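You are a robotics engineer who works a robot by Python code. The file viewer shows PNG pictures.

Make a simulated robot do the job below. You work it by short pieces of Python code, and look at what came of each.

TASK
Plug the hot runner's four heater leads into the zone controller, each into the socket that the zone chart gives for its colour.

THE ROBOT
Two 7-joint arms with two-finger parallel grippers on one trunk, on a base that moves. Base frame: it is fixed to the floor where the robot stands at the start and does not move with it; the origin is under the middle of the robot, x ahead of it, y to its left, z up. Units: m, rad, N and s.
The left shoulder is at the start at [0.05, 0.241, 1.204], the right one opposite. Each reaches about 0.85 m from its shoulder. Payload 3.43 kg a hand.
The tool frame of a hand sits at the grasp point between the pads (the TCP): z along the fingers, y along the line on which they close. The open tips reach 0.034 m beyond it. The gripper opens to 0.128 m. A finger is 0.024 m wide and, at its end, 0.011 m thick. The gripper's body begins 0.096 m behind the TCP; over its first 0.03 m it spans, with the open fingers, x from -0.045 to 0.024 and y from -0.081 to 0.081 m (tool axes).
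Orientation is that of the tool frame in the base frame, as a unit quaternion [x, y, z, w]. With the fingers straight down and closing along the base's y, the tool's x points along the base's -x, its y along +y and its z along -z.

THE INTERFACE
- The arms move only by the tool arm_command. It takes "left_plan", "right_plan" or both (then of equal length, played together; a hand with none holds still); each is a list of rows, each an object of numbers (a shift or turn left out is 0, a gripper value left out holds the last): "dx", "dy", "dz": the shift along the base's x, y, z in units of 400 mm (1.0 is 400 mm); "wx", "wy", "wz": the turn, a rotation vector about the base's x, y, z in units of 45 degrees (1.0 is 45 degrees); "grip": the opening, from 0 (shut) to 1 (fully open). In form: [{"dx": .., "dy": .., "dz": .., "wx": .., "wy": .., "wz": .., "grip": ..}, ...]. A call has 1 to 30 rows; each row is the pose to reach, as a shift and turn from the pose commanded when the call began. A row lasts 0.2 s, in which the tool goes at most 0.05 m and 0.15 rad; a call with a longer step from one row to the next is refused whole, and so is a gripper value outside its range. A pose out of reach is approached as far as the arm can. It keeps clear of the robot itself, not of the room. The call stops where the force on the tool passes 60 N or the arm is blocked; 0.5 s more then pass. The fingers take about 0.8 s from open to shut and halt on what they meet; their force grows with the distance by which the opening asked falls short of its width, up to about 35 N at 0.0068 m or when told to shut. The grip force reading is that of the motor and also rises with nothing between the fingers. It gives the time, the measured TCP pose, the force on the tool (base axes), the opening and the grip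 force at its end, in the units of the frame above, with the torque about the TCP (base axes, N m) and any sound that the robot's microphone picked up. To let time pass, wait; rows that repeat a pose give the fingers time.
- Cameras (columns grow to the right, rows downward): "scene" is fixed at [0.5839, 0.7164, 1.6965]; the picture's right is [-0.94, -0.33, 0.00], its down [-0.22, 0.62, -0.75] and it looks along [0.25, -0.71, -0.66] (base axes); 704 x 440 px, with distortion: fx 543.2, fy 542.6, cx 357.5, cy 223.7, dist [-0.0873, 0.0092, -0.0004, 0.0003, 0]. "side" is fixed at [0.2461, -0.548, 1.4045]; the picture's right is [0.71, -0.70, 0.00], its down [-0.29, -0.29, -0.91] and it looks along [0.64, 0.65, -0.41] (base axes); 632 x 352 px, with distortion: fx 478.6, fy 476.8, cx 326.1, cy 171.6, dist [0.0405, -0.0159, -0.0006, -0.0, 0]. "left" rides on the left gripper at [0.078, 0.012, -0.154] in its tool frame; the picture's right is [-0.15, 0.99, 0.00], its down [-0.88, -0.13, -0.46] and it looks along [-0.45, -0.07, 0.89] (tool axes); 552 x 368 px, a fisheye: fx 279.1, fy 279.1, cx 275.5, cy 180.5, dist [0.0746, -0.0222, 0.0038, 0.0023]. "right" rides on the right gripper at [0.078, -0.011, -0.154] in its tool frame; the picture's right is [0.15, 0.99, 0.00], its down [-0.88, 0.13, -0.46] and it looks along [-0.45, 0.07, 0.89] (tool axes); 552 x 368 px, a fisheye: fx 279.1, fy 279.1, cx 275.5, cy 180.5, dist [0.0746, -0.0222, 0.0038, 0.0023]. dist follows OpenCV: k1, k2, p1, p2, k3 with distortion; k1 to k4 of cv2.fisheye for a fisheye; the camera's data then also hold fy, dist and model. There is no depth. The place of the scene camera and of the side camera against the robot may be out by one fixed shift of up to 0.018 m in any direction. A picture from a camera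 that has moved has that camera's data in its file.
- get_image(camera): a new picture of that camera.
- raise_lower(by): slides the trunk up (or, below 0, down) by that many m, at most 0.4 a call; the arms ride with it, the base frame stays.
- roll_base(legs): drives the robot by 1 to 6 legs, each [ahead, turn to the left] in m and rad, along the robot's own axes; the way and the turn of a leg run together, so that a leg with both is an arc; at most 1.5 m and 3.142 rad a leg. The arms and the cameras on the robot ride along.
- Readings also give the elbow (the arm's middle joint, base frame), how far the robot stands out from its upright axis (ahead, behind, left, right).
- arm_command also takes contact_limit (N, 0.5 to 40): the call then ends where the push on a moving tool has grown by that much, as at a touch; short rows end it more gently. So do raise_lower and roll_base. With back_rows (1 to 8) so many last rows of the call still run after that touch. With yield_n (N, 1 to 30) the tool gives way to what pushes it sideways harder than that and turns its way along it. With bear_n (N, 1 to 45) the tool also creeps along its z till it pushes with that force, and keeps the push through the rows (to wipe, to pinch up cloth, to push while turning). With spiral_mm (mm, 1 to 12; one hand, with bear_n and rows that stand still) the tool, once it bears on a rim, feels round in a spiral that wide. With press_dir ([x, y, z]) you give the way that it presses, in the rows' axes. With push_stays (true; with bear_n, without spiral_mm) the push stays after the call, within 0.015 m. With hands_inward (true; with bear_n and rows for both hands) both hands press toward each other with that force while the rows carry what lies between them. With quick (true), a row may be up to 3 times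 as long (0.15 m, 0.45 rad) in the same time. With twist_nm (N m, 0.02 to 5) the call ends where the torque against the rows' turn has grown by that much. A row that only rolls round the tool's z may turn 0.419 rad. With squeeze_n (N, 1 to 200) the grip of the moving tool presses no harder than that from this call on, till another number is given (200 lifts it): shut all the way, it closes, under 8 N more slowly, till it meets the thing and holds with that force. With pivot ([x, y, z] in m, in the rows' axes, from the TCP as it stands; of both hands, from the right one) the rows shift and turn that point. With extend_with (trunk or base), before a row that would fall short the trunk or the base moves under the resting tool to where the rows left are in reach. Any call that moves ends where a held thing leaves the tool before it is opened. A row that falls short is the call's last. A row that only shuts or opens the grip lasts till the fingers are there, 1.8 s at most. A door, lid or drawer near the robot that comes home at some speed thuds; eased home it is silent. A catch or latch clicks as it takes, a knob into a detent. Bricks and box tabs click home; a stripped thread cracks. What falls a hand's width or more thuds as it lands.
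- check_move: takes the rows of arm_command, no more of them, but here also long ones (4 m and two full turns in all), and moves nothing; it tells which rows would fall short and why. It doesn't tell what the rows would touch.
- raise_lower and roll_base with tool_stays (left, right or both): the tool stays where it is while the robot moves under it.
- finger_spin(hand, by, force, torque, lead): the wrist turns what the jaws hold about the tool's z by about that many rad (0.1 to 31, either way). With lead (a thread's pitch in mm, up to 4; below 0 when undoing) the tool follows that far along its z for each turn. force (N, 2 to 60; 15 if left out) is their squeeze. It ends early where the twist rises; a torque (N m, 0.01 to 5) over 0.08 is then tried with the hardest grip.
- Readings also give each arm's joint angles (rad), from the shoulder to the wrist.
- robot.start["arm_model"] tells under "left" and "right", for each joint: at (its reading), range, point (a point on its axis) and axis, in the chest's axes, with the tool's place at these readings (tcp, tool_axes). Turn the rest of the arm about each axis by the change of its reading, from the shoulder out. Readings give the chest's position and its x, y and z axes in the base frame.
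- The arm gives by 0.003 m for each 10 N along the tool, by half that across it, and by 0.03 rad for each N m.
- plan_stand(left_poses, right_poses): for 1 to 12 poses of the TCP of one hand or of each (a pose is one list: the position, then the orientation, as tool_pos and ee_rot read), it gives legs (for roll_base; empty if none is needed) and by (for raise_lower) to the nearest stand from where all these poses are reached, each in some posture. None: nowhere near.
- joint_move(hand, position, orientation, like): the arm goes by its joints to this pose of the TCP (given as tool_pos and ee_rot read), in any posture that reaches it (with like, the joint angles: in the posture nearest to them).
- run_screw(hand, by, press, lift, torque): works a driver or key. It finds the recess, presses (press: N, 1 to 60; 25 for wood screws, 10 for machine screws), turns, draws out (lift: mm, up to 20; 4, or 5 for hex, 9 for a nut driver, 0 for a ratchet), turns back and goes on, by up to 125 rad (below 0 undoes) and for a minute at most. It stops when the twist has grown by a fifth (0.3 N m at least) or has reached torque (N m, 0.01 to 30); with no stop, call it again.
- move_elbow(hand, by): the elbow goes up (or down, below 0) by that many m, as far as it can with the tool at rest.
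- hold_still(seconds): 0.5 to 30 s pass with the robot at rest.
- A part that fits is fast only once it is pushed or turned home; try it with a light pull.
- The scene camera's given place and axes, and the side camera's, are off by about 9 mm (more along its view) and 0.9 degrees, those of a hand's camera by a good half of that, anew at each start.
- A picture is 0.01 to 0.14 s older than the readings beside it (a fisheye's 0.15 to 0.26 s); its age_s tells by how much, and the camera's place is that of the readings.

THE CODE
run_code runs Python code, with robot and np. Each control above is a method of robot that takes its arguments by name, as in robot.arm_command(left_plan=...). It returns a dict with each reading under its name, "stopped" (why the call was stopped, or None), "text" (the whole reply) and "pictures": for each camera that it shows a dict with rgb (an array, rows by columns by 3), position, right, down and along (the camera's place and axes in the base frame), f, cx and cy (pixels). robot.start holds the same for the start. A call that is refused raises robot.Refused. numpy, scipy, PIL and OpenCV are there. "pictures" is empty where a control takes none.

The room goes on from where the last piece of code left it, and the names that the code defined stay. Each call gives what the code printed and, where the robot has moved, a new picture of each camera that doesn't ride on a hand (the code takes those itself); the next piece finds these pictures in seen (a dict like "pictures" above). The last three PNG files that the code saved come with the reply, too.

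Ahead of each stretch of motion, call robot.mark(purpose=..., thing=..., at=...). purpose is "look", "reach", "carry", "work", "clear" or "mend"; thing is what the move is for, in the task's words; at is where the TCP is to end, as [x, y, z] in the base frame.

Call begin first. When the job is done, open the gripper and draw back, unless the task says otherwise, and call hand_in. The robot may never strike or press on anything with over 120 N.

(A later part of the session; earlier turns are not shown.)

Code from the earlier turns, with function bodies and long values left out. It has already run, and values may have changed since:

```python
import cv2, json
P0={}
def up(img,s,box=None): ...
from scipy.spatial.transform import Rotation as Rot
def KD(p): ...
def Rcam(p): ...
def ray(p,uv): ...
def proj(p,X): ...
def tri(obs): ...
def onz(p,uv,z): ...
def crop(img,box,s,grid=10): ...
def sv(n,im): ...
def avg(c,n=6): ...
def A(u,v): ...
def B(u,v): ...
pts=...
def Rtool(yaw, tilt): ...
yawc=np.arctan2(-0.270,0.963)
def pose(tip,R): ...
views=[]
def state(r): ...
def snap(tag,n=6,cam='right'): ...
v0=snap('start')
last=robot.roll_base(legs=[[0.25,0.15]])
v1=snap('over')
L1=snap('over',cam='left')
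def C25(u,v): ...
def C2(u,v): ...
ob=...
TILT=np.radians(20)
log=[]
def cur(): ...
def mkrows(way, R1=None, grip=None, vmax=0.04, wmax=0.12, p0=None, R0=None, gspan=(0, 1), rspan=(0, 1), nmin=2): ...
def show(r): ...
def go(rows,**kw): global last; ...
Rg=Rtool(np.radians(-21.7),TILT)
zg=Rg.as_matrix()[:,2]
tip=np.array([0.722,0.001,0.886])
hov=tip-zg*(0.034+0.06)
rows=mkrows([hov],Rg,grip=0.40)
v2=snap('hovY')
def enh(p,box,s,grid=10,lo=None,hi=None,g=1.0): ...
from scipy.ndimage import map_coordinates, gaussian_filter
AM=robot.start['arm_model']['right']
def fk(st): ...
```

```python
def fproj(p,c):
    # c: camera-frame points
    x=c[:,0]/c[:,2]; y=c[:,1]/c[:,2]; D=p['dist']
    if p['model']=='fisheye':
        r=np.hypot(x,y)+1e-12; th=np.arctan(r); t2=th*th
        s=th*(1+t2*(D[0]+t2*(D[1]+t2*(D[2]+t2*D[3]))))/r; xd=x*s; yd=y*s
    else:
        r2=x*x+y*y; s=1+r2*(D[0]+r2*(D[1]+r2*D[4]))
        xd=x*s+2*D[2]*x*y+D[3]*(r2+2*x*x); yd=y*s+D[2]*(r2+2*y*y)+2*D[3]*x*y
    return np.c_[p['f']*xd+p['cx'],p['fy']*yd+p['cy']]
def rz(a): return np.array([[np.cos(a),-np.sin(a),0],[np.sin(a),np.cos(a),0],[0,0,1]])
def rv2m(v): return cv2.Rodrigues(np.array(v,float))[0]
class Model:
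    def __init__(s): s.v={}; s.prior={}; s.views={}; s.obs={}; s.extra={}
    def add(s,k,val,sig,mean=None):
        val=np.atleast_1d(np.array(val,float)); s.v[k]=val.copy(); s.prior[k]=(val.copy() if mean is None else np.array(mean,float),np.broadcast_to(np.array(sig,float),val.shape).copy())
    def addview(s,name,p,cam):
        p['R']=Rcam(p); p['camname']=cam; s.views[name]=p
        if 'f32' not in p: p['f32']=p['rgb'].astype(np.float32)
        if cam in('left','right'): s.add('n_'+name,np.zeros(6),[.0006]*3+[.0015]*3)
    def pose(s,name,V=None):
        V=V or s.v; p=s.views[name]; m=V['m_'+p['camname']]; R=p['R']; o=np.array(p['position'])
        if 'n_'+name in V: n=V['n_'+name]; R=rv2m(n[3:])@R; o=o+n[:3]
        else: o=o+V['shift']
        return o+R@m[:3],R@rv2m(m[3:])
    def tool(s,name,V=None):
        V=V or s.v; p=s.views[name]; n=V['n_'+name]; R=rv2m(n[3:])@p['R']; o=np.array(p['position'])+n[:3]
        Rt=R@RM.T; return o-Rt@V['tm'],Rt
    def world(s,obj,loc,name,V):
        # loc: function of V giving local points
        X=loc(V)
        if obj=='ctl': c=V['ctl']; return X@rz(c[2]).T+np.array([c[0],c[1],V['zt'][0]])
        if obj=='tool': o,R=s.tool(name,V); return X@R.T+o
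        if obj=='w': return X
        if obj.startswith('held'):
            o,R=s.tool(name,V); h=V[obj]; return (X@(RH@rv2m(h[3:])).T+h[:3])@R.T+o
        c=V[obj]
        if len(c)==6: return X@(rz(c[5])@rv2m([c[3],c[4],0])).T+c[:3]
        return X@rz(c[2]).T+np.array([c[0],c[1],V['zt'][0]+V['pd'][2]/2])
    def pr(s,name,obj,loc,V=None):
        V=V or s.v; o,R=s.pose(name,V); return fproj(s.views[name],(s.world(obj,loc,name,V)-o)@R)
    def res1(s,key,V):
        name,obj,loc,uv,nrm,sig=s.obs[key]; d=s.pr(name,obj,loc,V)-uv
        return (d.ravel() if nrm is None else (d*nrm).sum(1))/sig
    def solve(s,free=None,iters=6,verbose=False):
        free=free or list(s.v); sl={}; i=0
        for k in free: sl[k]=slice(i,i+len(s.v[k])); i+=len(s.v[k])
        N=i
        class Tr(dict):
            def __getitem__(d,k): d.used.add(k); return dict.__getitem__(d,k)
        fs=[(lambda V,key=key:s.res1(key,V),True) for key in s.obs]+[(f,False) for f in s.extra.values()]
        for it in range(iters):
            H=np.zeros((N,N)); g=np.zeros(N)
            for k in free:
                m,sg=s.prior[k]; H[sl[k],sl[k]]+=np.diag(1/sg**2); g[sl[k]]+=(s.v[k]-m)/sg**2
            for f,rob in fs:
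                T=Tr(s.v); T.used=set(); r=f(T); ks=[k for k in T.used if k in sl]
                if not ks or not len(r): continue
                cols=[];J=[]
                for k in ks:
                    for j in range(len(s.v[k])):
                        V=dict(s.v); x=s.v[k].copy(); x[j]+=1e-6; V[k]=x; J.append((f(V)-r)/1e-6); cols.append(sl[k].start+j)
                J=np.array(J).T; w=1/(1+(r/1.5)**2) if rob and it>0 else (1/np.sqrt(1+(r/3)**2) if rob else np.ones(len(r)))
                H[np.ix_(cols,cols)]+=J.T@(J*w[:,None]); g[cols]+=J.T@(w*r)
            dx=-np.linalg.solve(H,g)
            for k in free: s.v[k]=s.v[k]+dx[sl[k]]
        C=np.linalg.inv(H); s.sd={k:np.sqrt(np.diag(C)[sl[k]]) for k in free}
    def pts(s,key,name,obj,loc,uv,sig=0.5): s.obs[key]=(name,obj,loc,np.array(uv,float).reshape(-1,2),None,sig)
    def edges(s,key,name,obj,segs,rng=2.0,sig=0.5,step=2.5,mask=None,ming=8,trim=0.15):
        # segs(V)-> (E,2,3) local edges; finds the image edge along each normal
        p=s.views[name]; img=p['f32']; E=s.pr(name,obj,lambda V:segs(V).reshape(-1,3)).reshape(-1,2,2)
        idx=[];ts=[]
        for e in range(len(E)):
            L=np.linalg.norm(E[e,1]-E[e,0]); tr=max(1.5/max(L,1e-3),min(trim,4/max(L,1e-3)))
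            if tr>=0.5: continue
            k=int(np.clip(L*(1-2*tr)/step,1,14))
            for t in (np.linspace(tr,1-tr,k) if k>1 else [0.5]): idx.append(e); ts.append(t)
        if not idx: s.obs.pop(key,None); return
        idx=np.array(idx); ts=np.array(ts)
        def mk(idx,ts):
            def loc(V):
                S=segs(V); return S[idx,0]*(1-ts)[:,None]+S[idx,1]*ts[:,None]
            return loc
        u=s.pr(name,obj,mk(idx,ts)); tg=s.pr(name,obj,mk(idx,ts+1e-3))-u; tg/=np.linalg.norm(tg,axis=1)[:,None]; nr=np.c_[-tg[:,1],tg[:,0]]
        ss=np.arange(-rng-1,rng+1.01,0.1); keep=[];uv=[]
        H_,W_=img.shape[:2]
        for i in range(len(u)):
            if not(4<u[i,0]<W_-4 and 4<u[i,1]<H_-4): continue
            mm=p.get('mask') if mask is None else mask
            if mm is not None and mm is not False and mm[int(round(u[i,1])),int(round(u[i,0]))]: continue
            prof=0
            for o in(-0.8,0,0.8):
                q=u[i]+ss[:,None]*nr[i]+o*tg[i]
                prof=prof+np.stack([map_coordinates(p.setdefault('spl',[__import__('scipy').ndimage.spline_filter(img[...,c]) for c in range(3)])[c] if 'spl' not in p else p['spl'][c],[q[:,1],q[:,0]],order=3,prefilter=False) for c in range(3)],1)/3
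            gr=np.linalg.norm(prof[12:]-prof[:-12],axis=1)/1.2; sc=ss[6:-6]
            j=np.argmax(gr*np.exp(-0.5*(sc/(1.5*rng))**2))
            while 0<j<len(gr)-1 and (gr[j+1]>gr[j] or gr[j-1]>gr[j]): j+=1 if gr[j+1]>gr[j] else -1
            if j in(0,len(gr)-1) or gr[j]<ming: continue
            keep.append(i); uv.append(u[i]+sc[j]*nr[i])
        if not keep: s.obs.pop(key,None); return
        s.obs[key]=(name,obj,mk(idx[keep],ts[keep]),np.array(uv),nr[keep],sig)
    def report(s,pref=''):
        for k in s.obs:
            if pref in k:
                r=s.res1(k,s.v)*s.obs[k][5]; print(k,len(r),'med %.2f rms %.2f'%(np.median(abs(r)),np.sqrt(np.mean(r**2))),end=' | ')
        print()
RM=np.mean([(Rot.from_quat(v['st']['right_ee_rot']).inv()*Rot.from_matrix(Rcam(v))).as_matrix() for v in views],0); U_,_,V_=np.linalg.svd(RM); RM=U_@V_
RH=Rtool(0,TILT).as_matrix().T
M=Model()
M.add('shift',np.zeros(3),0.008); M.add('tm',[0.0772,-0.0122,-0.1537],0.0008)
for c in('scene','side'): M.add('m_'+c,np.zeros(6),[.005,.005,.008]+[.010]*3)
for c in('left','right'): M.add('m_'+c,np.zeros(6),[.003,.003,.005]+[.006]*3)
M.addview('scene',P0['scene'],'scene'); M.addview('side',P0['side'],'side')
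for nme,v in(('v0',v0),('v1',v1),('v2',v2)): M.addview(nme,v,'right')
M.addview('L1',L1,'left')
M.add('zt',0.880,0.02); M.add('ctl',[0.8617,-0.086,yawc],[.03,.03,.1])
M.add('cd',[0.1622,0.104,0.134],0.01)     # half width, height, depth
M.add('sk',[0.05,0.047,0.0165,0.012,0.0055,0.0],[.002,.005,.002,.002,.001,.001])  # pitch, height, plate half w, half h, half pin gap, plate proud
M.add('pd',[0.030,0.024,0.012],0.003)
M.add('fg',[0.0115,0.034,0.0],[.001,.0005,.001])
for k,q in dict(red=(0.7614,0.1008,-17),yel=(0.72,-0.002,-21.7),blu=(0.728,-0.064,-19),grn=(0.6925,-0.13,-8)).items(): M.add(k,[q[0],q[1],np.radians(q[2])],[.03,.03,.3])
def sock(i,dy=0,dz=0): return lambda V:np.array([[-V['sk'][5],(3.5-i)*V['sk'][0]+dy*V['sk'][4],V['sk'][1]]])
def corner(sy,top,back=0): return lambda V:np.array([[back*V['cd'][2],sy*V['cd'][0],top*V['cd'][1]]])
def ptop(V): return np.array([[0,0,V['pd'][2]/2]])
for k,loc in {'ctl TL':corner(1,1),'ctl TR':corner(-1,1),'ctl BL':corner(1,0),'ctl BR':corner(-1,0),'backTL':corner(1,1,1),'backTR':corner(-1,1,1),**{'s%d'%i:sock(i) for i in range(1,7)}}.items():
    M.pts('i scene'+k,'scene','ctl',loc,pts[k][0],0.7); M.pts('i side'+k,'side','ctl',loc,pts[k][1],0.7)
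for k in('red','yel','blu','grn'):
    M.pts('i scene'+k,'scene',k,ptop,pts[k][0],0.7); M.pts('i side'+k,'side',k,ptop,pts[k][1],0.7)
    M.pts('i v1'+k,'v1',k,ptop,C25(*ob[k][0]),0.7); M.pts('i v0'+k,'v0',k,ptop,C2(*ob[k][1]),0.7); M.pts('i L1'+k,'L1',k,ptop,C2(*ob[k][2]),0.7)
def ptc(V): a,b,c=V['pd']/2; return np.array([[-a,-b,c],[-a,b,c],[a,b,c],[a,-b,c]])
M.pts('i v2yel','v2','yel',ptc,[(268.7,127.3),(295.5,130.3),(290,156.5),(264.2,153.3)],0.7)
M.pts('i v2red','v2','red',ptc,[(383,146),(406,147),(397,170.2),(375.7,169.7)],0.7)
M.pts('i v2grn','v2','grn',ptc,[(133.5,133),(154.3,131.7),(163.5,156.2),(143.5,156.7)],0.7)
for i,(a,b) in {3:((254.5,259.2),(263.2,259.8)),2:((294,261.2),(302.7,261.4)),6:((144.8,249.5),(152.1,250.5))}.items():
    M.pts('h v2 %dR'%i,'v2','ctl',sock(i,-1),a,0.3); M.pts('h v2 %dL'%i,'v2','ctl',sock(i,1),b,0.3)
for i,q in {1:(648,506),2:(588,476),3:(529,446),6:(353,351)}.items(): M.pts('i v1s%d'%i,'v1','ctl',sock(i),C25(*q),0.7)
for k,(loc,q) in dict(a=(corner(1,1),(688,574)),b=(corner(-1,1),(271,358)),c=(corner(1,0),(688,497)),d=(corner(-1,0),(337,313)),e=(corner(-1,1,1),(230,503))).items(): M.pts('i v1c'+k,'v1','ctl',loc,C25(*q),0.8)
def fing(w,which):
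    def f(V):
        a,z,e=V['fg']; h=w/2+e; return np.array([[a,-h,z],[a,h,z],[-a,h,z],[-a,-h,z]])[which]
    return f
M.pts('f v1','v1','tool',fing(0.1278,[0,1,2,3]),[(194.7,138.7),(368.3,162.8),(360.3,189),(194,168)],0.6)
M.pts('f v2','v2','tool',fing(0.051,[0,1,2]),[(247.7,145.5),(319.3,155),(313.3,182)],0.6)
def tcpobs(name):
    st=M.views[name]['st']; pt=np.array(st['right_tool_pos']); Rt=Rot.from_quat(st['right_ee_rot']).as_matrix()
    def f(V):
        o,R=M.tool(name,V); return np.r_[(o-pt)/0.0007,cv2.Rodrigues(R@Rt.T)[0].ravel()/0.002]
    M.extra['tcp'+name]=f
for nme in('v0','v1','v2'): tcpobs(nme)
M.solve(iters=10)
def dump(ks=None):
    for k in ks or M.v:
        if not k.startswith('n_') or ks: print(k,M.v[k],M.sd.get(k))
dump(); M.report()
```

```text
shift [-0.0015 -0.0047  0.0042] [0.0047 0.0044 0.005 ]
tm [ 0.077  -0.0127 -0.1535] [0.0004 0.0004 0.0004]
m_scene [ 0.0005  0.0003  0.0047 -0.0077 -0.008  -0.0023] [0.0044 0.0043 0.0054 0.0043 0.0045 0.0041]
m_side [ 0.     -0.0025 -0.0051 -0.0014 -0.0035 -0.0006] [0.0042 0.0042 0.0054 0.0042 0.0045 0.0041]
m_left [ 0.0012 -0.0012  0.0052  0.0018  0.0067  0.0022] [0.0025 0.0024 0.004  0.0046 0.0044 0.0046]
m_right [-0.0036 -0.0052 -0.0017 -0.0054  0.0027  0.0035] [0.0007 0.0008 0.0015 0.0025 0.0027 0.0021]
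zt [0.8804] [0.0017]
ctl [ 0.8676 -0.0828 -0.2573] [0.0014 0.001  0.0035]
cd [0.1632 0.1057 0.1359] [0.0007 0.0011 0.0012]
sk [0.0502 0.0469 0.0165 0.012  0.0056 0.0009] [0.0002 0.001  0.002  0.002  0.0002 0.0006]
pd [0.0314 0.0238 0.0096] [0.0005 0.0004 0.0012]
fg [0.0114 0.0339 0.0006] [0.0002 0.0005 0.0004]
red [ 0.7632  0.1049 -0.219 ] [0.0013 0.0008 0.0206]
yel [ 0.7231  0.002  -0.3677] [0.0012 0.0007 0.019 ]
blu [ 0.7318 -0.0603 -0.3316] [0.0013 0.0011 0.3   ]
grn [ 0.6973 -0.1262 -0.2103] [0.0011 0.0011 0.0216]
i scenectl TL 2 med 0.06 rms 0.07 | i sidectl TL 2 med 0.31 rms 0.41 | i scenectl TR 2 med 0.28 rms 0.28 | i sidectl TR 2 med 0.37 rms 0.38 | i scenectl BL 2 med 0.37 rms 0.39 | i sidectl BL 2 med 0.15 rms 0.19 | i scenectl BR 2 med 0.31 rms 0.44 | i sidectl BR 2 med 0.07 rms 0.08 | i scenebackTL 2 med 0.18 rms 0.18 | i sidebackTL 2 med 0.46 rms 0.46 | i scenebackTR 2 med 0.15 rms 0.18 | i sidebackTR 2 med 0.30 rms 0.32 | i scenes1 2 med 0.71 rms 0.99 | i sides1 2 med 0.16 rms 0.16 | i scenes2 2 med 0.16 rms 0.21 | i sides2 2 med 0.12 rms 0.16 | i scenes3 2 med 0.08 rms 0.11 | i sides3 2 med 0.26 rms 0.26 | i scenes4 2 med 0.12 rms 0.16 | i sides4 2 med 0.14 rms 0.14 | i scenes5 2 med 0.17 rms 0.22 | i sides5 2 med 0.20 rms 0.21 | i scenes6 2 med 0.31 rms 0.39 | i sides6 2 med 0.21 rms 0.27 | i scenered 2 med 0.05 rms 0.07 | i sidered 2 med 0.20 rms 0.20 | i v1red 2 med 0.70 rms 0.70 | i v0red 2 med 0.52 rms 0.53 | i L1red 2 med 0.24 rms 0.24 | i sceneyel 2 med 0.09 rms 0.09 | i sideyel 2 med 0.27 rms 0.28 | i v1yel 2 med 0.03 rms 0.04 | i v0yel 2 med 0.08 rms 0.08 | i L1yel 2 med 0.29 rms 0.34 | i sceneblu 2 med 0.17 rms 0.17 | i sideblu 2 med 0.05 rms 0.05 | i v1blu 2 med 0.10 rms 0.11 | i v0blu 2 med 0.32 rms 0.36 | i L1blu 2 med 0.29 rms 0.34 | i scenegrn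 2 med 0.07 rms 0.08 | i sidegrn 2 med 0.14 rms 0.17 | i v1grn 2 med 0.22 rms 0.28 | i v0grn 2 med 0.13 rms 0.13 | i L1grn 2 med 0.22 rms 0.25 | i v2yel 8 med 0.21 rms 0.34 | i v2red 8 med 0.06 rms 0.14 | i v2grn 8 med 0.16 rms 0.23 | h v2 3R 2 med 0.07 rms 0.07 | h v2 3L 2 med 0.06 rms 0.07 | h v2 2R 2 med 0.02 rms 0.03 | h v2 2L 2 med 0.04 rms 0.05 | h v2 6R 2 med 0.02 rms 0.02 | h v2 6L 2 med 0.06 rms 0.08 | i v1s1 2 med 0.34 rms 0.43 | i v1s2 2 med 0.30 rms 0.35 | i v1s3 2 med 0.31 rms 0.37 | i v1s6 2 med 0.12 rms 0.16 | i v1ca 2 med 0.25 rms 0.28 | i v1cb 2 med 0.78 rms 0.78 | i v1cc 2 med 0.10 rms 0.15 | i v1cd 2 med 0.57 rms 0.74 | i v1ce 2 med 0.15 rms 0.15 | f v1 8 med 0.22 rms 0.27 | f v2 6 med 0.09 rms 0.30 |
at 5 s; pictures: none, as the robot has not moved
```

```python
BODY=np.array([(0,368),(0,300),(64,290),(96,245),(140,256),(230,267),(290,274),(380,279),(478,278),(502,320),(552,330),(552,368)],np.int32)
def gmask(name):
    p=M.views[name]; w=p['st']['right_grip_width']/2; m=np.zeros(p['rgb'].shape[:2],np.uint8)
    for sg in(-1,1):
        P=np.array([[x,sg*(w+e),z] for x in(-0.012,0.012) for z,es in((0.034,(0,0.009)),(0.028,(0,0.012)),(0.0,(0,0.018)),(-0.09,(0,0.028))) for e in es])
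        uv=M.pr(name,'tool',lambda V:P); cv2.fillConvexPoly(m,cv2.convexHull(np.round(uv).astype(np.int32)),1)
    cv2.fillPoly(m,[BODY],1); m=cv2.dilate(m,np.ones((5,5),np.uint8)); p['mask']=m>0
def boxsegs(name,obj,half,cen=lambda V:np.zeros(3),skipback=False):
    o,R=M.pose(name); O=M.world(obj,lambda V:np.vstack([cen(V),cen(V)+np.eye(3)]),name,M.v); ax=O[1:]-O[0]; c=ax@(o-O[0]); h=half(M.v)
    vis={(a,sg):(sg*c[a]-h[a])/np.linalg.norm(c)>0.0 for a in range(3) for sg in(-1,1)}
    ang={(a,sg):(sg*c[a]-h[a])/np.linalg.norm(c) for a in range(3) for sg in(-1,1)}
    S=[]
    for a in range(3):
        b,d=[i for i in range(3) if i!=a]
        for sb in(-1,1):
            for sd in(-1,1):
                if vis[(b,sb)]+vis[(d,sd)]==0: continue
                if vis[(b,sb)] and vis[(d,sd)] and min(ang[(b,sb)]*h[d],ang[(d,sd)]*h[b])*2*M.views[name]['f']/np.linalg.norm(c)<2.5: continue
                e=np.zeros((2,3)); e[:,b]=sb; e[:,d]=sd; e[:,a]=(-1,1)
                if skipback and a==1 and e[0,0]==-1:   # the boot covers the middle of the back edges
                    for lo,hi in((-1,-0.35),(0.35,1)): e2=e.copy(); e2[:,1]=(lo,hi); S.append(e2)
                else: S.append(e)
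    S=np.array(S); return lambda V:S*half(V)+cen(V)
def platesegs(ii):
    def f(V):
        pt,h,a,b,g,pr=V['sk']; S=[]
        for i in ii:
            y=(3.5-i)*pt; c=np.array([[-pr,y-a,h-b],[-pr,y+a,h-b],[-pr,y+a,h+b],[-pr,y-a,h+b]]); c[:,2]+=V['po'][0]
            S+=[[c[j],c[(j+1)%4]] for j in range(4)]
        return np.array(S)
    return f
def plugedges(name,k,sig=0.45,rng=1.8): M.edges('e %s %s'%(name,k),name,k,boxsegs(name,k,lambda V:V['pd']/2,skipback=True),sig=sig,rng=rng)
def ctledges(name,ii=range(1,7),sig=0.45,rng=1.8,box=True):
    if box: M.edges('e %s box'%name,name,'ctl',boxsegs(name,'ctl',lambda V:np.array([V['cd'][2]/2,V['cd'][0],V['cd'][1]/2]),lambda V:np.array([V['cd'][2]/2,0,V['cd'][1]/2])),sig=sig*1.5,step=6,rng=rng)
    M.edges('e %s plates'%name,name,'ctl',platesegs(list(ii)),sig=sig,step=4,rng=rng,ming=20)
def overlay(name,box,s,keys=None,**kw):
    im=enh(M.views[name],box,s,**kw)
    for k,(nm,obj,loc,uv,nrm,sig) in M.obs.items():
        if nm!=name: continue
        for q,col in((uv,(255,0,255)),(M.pr(nm,obj,loc),(0,255,255))):
            for u in q: cv2.circle(im,(int((u[0]-box[0]+.5)*s),int((u[1]-box[1]+.5)*s)),2 if col[0]==0 else 3,col,-1)
    return im
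M.add('po',0.0,0.001)
for nme in('v0','v1','v2'): gmask(nme)
mk=np.zeros((368,552),np.uint8); cv2.fillPoly(mk,[np.array([(185,150),(195,190),(145,280),(0,368),(0,300),(60,280),(125,190)],np.int32)],1); M.views['L1']['mask']=mk>0
for k in list(M.obs):
    if k.startswith('i '): o=M.obs[k]; M.obs[k]=o[:5]+(2.0,)
for it in range(3):
    for nme in('scene','side','v0','v1','v2','L1'):
        for k in('red','yel','blu','grn'): plugedges(nme,k)
        if nme!='v0': ctledges(nme)
    M.solve(iters=4)
dump(); M.report('e ')
sv('a.png',overlay('v2',(120,105,420,285),4.6)); sv('b.png',overlay('side',(260,160,520,325),5)); sv('c.png',overlay('v1',(80,50,340,280),5))
```

```text
shift [ 0.0012 -0.0056  0.0085] [0.0038 0.0039 0.0039]
tm [ 0.077  -0.0127 -0.1535] [0.0004 0.0004 0.0004]
m_scene [ 0.0007  0.0012  0.0043 -0.0108 -0.0056 -0.0073] [0.0039 0.0038 0.0043 0.0023 0.0026 0.002 ]
m_side [ 0.0017 -0.0047 -0.0066 -0.0084 -0.0077  0.0044] [0.0038 0.0037 0.0044 0.0017 0.0026 0.0016]
m_left [-0.0026  0.0001  0.016   0.0111  0.0066  0.0038] [0.0016 0.0018 0.0025 0.0029 0.0032 0.0026]
m_right [-0.004  -0.0037 -0.003   0.0011  0.0045  0.0038] [0.0006 0.0006 0.0014 0.0016 0.0018 0.0017]
zt [0.8789] [0.0013]
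ctl [ 0.8677 -0.083  -0.2563] [0.001  0.0008 0.0022]
cd [0.1645 0.1067 0.1379] [0.0004 0.0004 0.0005]
sk [0.0502 0.0478 0.0172 0.0116 0.0056 0.0016] [0.0001 0.0003 0.0001 0.0001 0.0002 0.0002]
pd [0.0312 0.0241 0.0111] [0.0002 0.0001 0.0002]
fg [0.0115 0.0338 0.0009] [0.0002 0.0005 0.0003]
red [ 0.7624  0.1052 -0.2432] [0.001  0.0006 0.0105]
yel [ 0.7222  0.0022 -0.382 ] [0.0009 0.0006 0.0093]
blu [ 0.7305 -0.06   -0.3477] [0.0009 0.0006 0.0134]
grn [ 0.6965 -0.1265 -0.1827] [0.0009 0.0007 0.0104]
po [0.0004] [0.0002]
e scene red 20 med 0.10 rms 0.47 | e scene yel 19 med 0.11 rms 0.62 | e scene blu 17 med 0.10 rms 0.55 | e scene grn 15 med 0.09 rms 0.42 | e scene box 79 med 0.12 rms 0.43 | e scene plates 34 med 0.09 rms 0.13 | e side red 16 med 0.10 rms 0.15 | e side yel 17 med 0.20 rms 0.59 | e side blu 18 med 0.11 rms 0.33 | e side grn 21 med 0.10 rms 0.63 | e side box 85 med 0.12 rms 0.50 | e side plates 36 med 0.09 rms 0.12 | e v0 red 12 med 0.19 rms 0.37 | e v0 yel 10 med 0.20 rms 1.05 | e v0 blu 12 med 0.12 rms 0.23 | e v0 grn 13 med 0.29 rms 0.28 | e v1 red 13 med 0.11 rms 0.51 | e v1 yel 13 med 0.31 rms 0.57 | e v1 blu 13 med 0.22 rms 0.26 | e v1 grn 13 med 0.31 rms 0.33 | e v1 box 44 med 0.18 rms 0.32 | e v1 plates 31 med 0.10 rms 0.13 | e v2 red 29 med 0.13 rms 0.20 | e v2 yel 31 med 0.16 rms 0.26 | e v2 blu 9 med 0.10 rms 0.14 | e v2 grn 33 med 0.11 rms 0.19 | e v2 box 11 med 0.45 rms 0.48 | e v2 plates 28 med 0.12 rms 0.21 | e L1 red 14 med 0.09 rms 0.44 | e L1 yel 10 med 0.14 rms 0.83 | e L1 blu 11 med 0.07 rms 0.60 | e L1 grn 13 med 0.13 rms 0.41 | e L1 box 35 med 0.16 rms 0.60 | e L1 plates 27 med 0.06 rms 0.13 |
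at 5 s; pictures: a.png, b.png, c.png
```

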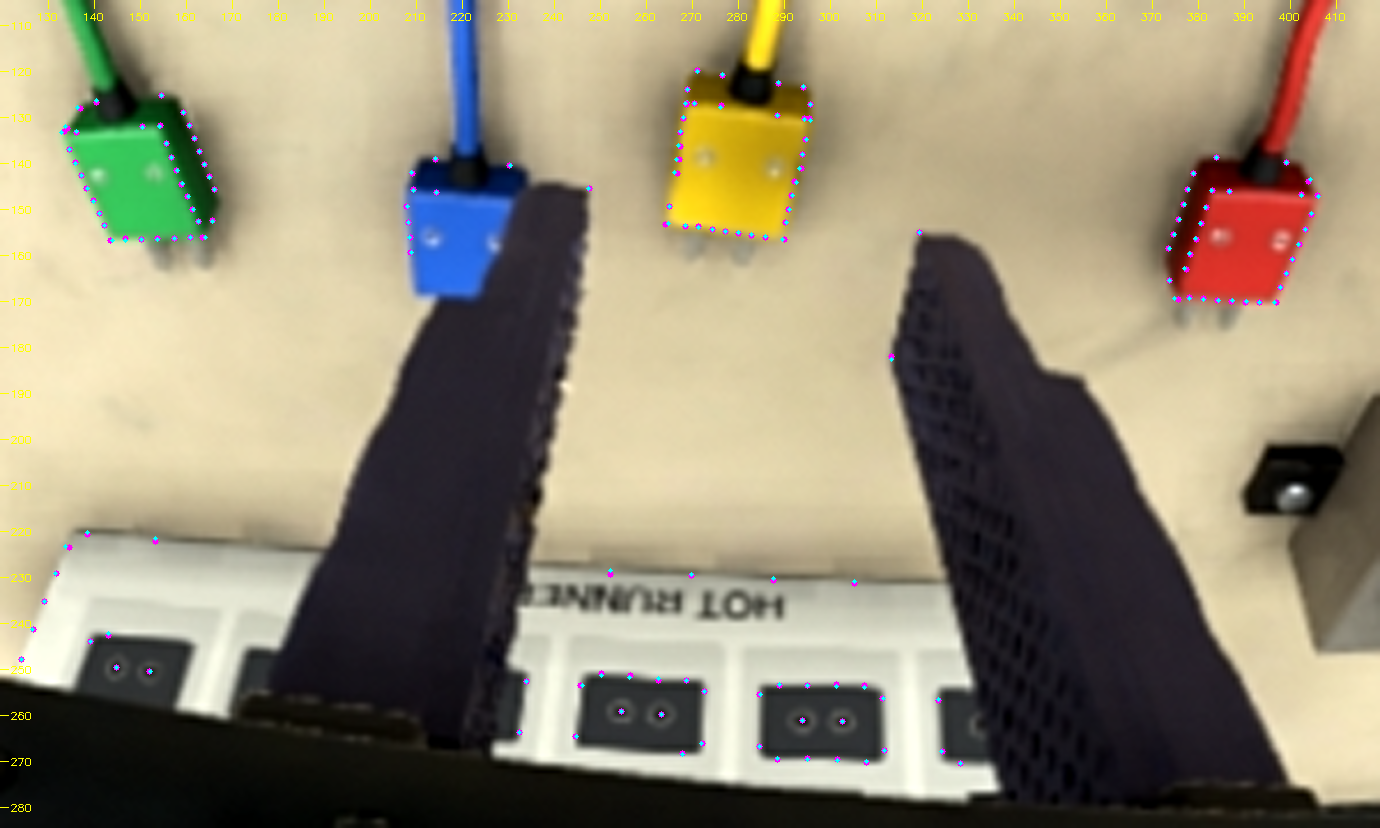

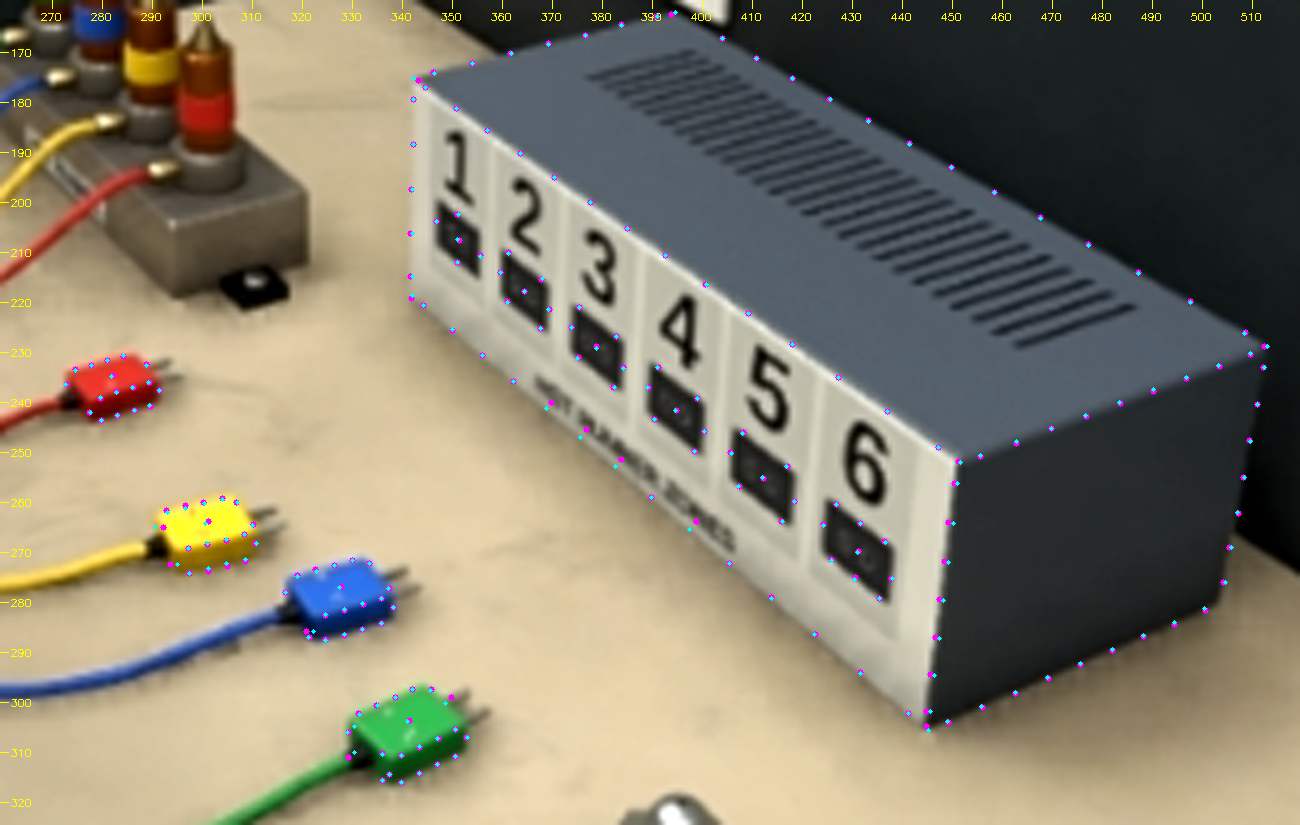

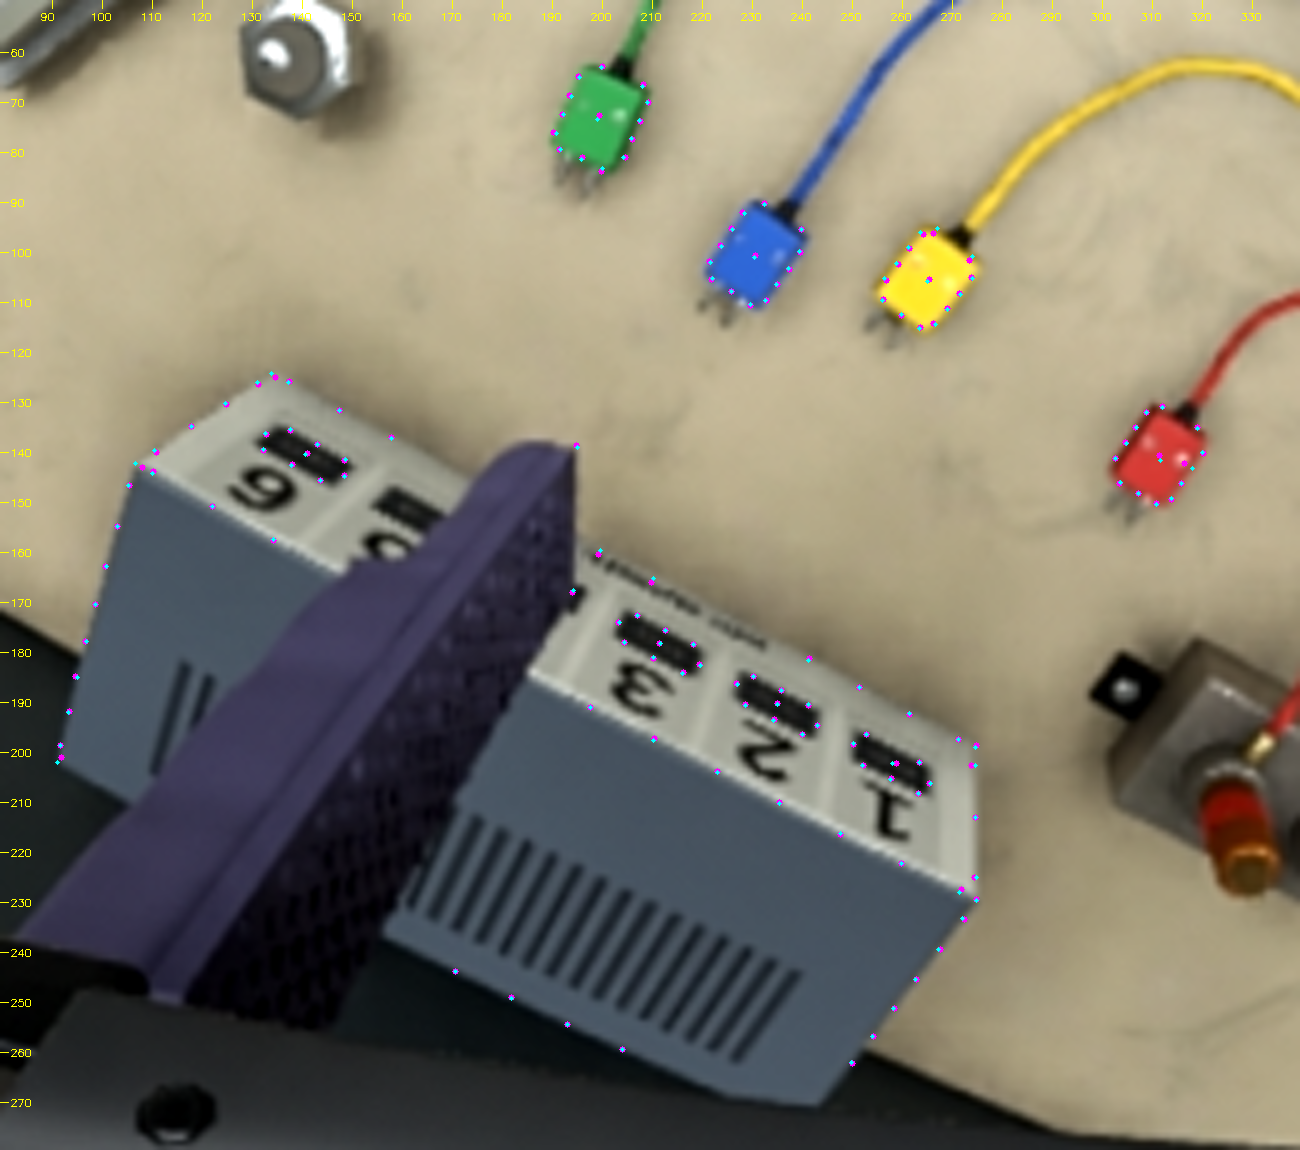

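```python
for c in('scene','side','left','right'): M.add('k_'+c,np.zeros(3),[0.005,1.0,1.0])
def pr2(s,name,obj,loc,V=None):
    V=V or s.v; p=s.views[name]; o,R=s.pose(name,V); uv=fproj(p,(s.world(obj,loc,name,V)-o)@R); k=V['k_'+p['camname']]; c=np.array([p['cx'],p['cy']])
    return (uv-c)*(1+k[0])+c+k[1:]
Model.pr=pr2
M.solve(iters=5); dump()
TILT=np.radians(15); RH=Rtool(0,TILT).as_matrix().T
def grasp_pose(k,clear=0.002,back=0.002):
    x,y,a=M.v[k]; R=Rtool(a,TILT); zt=M.v['zt'][0]
    tip=np.array([x-back*np.cos(a),y-back*np.sin(a),zt+clear+0.012*np.sin(TILT)])
    return tip-0.034*R.as_matrix()[:,2],R
def est(name):
    o,R=M.tool(name); return o,Rot.from_matrix(R)
pg,Rg=grasp_pose('yel',clear=0.003); p0,R0=est('v2'); print(pg,p0)
rows=mkrows([pg+np.array([0,0,0.03])-0.005*Rg.as_matrix()[:,2],pg],Rg,grip=0.30,p0=p0,R0=R0,vmax=0.018,rspan=(0,0.7),gspan=(0,0.6))
robot.mark(purpose='reach',thing='yellow heater lead plug',at=list(pg))
go(rows)
v3=snap('graspY'); sv('a.png',up(v3['rgb'],2.5))
```

```text
shift [ 0.0012 -0.0053  0.0085] [0.0039 0.004  0.004 ]
tm [ 0.077  -0.0127 -0.1535] [0.0004 0.0004 0.0004]
m_scene [ 0.0009  0.001   0.0033 -0.0105 -0.0053 -0.0074] [0.004  0.0038 0.0055 0.0028 0.0031 0.002 ]
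m_side [ 0.0019 -0.0044 -0.0057 -0.008  -0.0072  0.0043] [0.0039 0.0038 0.0052 0.0027 0.0032 0.0016]
m_left [-0.0007  0.0001  0.013   0.0086  0.0032  0.0029] [0.002  0.0018 0.003  0.0037 0.0043 0.0027]
m_right [-0.004  -0.0037 -0.0027  0.0008  0.0034  0.0037] [0.0006 0.0006 0.0015 0.003  0.0031 0.0017]
zt [0.8789] [0.0013]
ctl [ 0.8677 -0.083  -0.2562] [0.0011 0.0008 0.0023]
cd [0.1644 0.1066 0.1378] [0.0005 0.0004 0.0006]
sk [0.0502 0.0478 0.0172 0.0115 0.0056 0.0016] [0.0002 0.0004 0.0001 0.0001 0.0002 0.0002]
pd [0.0312 0.0241 0.0111] [0.0002 0.0001 0.0002]
fg [0.0114 0.0338 0.0008] [0.0002 0.0005 0.0004]
red [ 0.7623  0.1051 -0.2431] [0.001  0.0007 0.0105]
yel [ 0.7222  0.0022 -0.382 ] [0.0009 0.0006 0.0093]
blu [ 0.7306 -0.06   -0.3478] [0.0009 0.0006 0.0134]
grn [ 0.6965 -0.1264 -0.1826] [0.0009 0.0007 0.0104]
po [0.0004] [0.0002]
k_scene [ 0.0017  0.1767 -0.198 ] [0.0042 0.9788 0.979 ]
k_side [-0.0007  0.2767 -0.1425] [0.0043 0.9303 0.9616]
k_left [0.0069 0.0907 0.8145] [0.0038 0.8903 0.8931]
k_right [-0.0003 -0.3468  0.1065] [0.0031 0.8321 0.8288]
[0.7122 0.0062 0.9178] [0.6921 0.0138 0.9733]
t 6.6 stopped None pos [0.7125, 0.0046, 0.9194] rot [0.189, 0.973, -0.028, 0.129] F [0.2, 0.6, -0.5] M [-0.01, -0.02, -0.02] w 0.0378 gf 0.0 chest [0.2561, 0.0178, 1.2025]
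  > right joints allow a turn about the tool's z of: [0.873, -5.061]
at 7 s; pictures: scene, side, a.png
```

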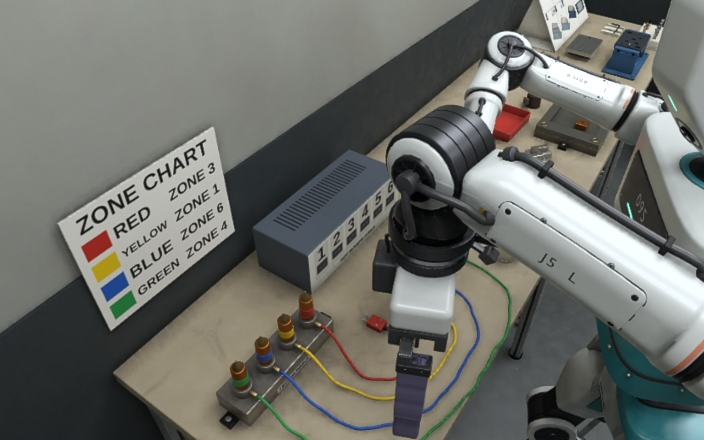

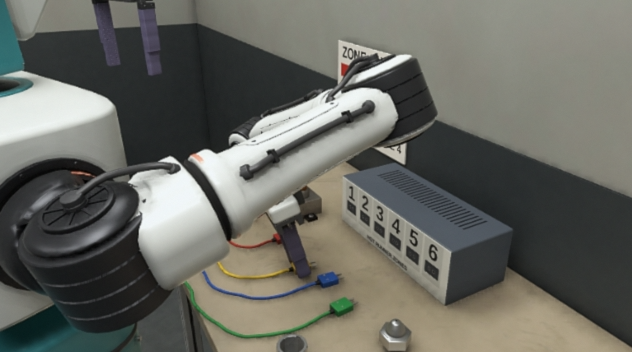

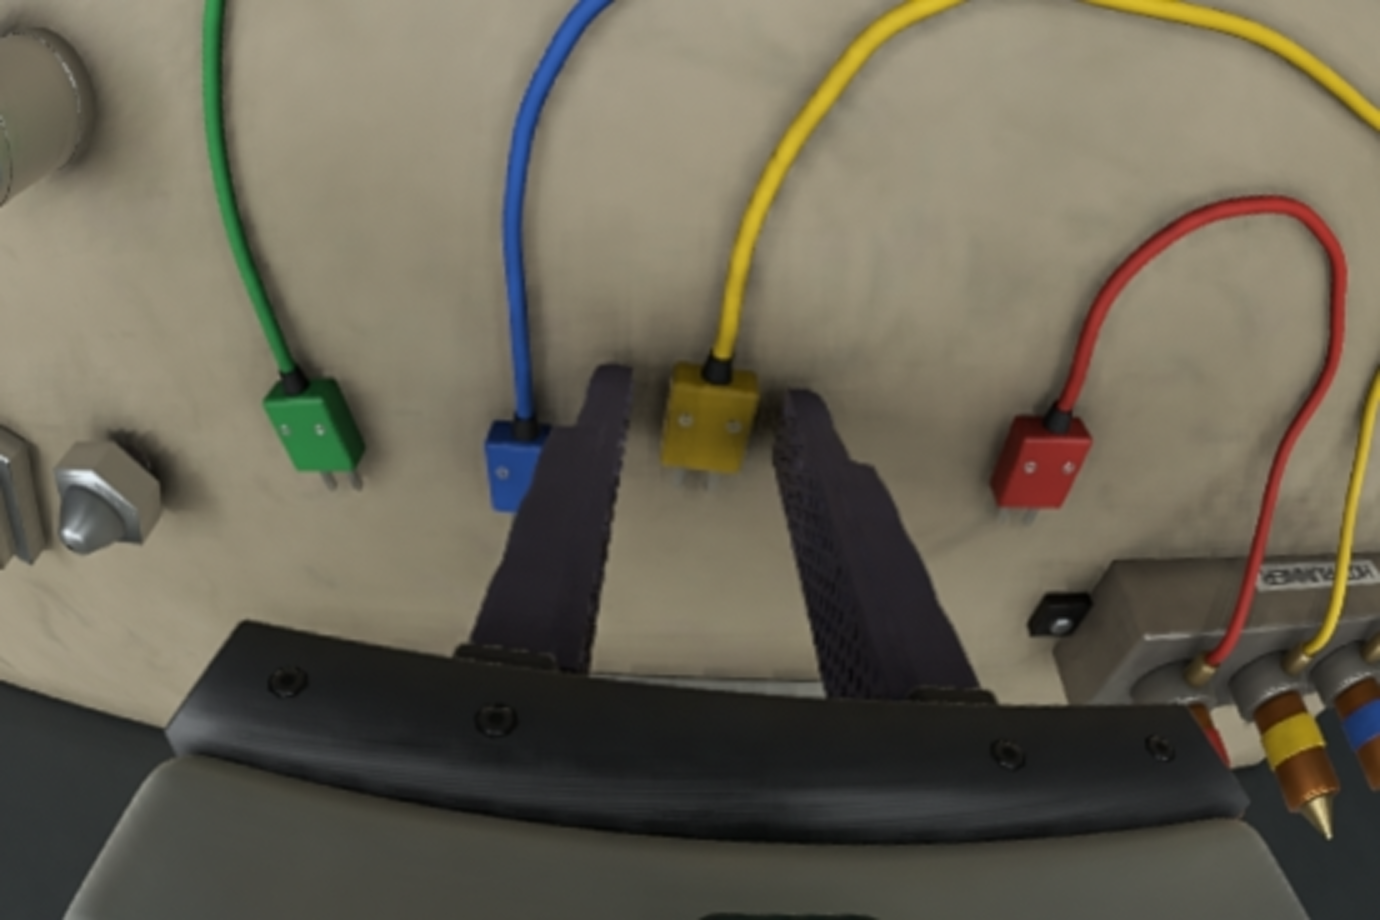

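```python
def addhand(name,v,plugs=(),socks=None,box=False):
    M.addview(name,v,'right'); tcpobs(name); gmask(name)
    for it in range(3):
        for k in plugs: plugedges(name,k,rng=2.5 if it==0 else 1.6)
        if socks: ctledges(name,socks,rng=2.5 if it==0 else 1.6,box=box)
        M.solve(free=['n_'+name],iters=3)
addhand('v3',v3,('red','yel','blu','grn'))
M.solve(iters=4); dump(['zt','ctl','pd','sk','m_right','yel','n_v3','n_v2']); M.report('v3')
o,R=est('v3'); print(o,(R*Rg.inv()).as_rotvec(),grasp_pose('yel',0.0015)[0], fk(v3['st'])[0])
S3=snap('graspY',cam='side'); S3['R']=Rcam(S3); S3['camname']='side'; M.views['S3']=S3
im=enh(S3,(275,235,345,295),12)
w=0.0378/2
P=np.array([[x,y,z] for x in(-0.0115,0.0115) for y in(-w,-w-0.009) for z in(0.034,)])
for u in M.pr('S3','w',lambda V:o+R.apply(P)): cv2.circle(im,(int((u[0]-275+.5)*12),int((u[1]-235+.5)*12)),3,(0,255,255),-1)
sv('b.png',im); sv('a.png',overlay('v3',(180,130,350,215),8))
```

```text
zt [0.8802] [0.0011]
ctl [ 0.8681 -0.0832 -0.2565] [0.001  0.0007 0.0022]
pd [0.031 0.024 0.011] [0.0001 0.0001 0.0001]
sk [0.0501 0.0479 0.0172 0.0115 0.0055 0.0017] [0.0002 0.0003 0.0001 0.0001 0.0002 0.0002]
m_right [-0.0041 -0.0044 -0.0021 -0.0002  0.0029  0.0037] [0.0005 0.0006 0.0014 0.0029 0.003  0.0016]
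yel [ 0.7227  0.0018 -0.3838] [0.0008 0.0005 0.0062]
n_v3 [-0.0009 -0.     -0.0012  0.0005  0.0009 -0.0013] [0.0004 0.0004 0.0004 0.0009 0.0011 0.0009]
n_v2 [ 0.0003 -0.0005  0.0003 -0.0004 -0.0001 -0.0001] [0.0004 0.0004 0.0004 0.0009 0.001  0.0009]
e v3 red 46 med 0.21 rms 0.53 | e v3 yel 43 med 0.27 rms 0.42 | e v3 blu 14 med 0.17 rms 0.29 | e v3 grn 43 med 0.11 rms 0.54 | 
[0.7116 0.0052 0.919 ] [-0.0068  0.0016 -0.0009] [0.7127 0.0059 0.9176] [0.7126 0.0042 0.9187]
at 7 s; pictures: b.png, a.png
```

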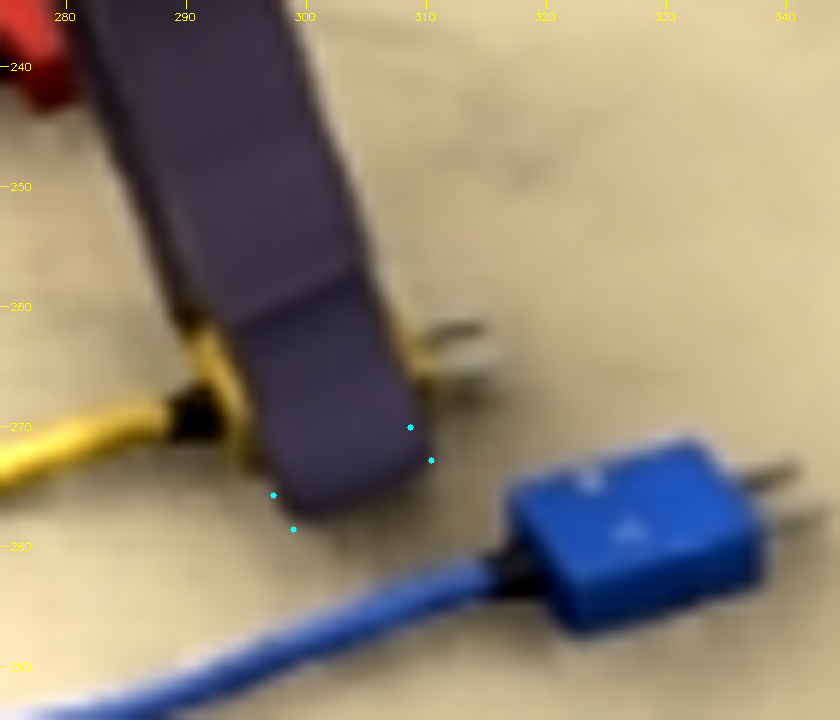

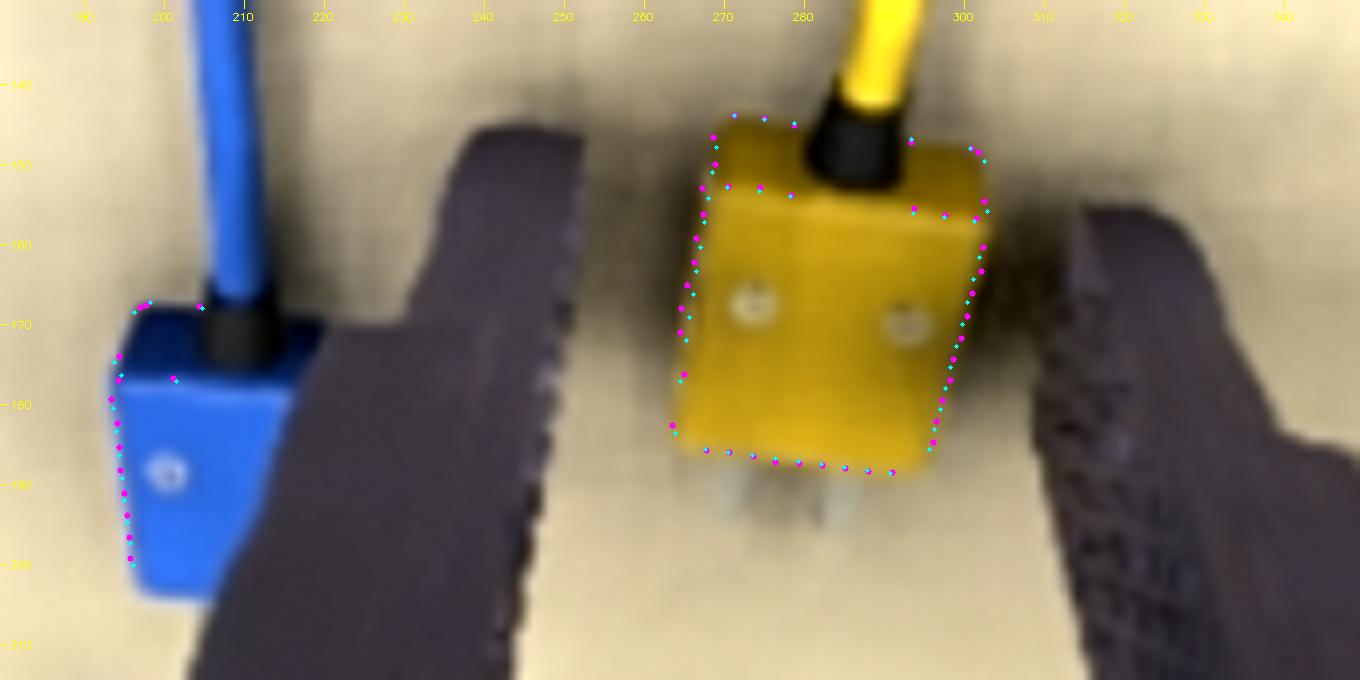

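```python
pg,Rg=grasp_pose('yel',0.0017); p0,R0=est('v3')
rows=mkrows([pg],Rg,p0=p0,R0=R0,nmin=2)
rows[0]['grip']=0.24; rows[1]['grip']=0.2; rows.append(dict(rows[-1],grip=0.0))
robot.mark(purpose='reach',thing='yellow heater lead plug',at=list(pg))
go(rows)
v4=snap('closedY')
addhand('v4',v4,('red','blu','grn'))
sv('a.png',enh(v4,(220,130,350,215),10))
```

```text
t 7.4 stopped None pos [0.7139, 0.0053, 0.9187] rot [0.191, 0.973, -0.021, 0.129] F [0.0, -0.7, 0.9] M [-0.02, 0.03, -0.01] w 0.0237 gf 34.8 chest [0.256, 0.0178, 1.2025]
  > right joints allow a turn about the tool's z of: [0.873, -5.061]
at 7 s; pictures: scene, side, a.png
```

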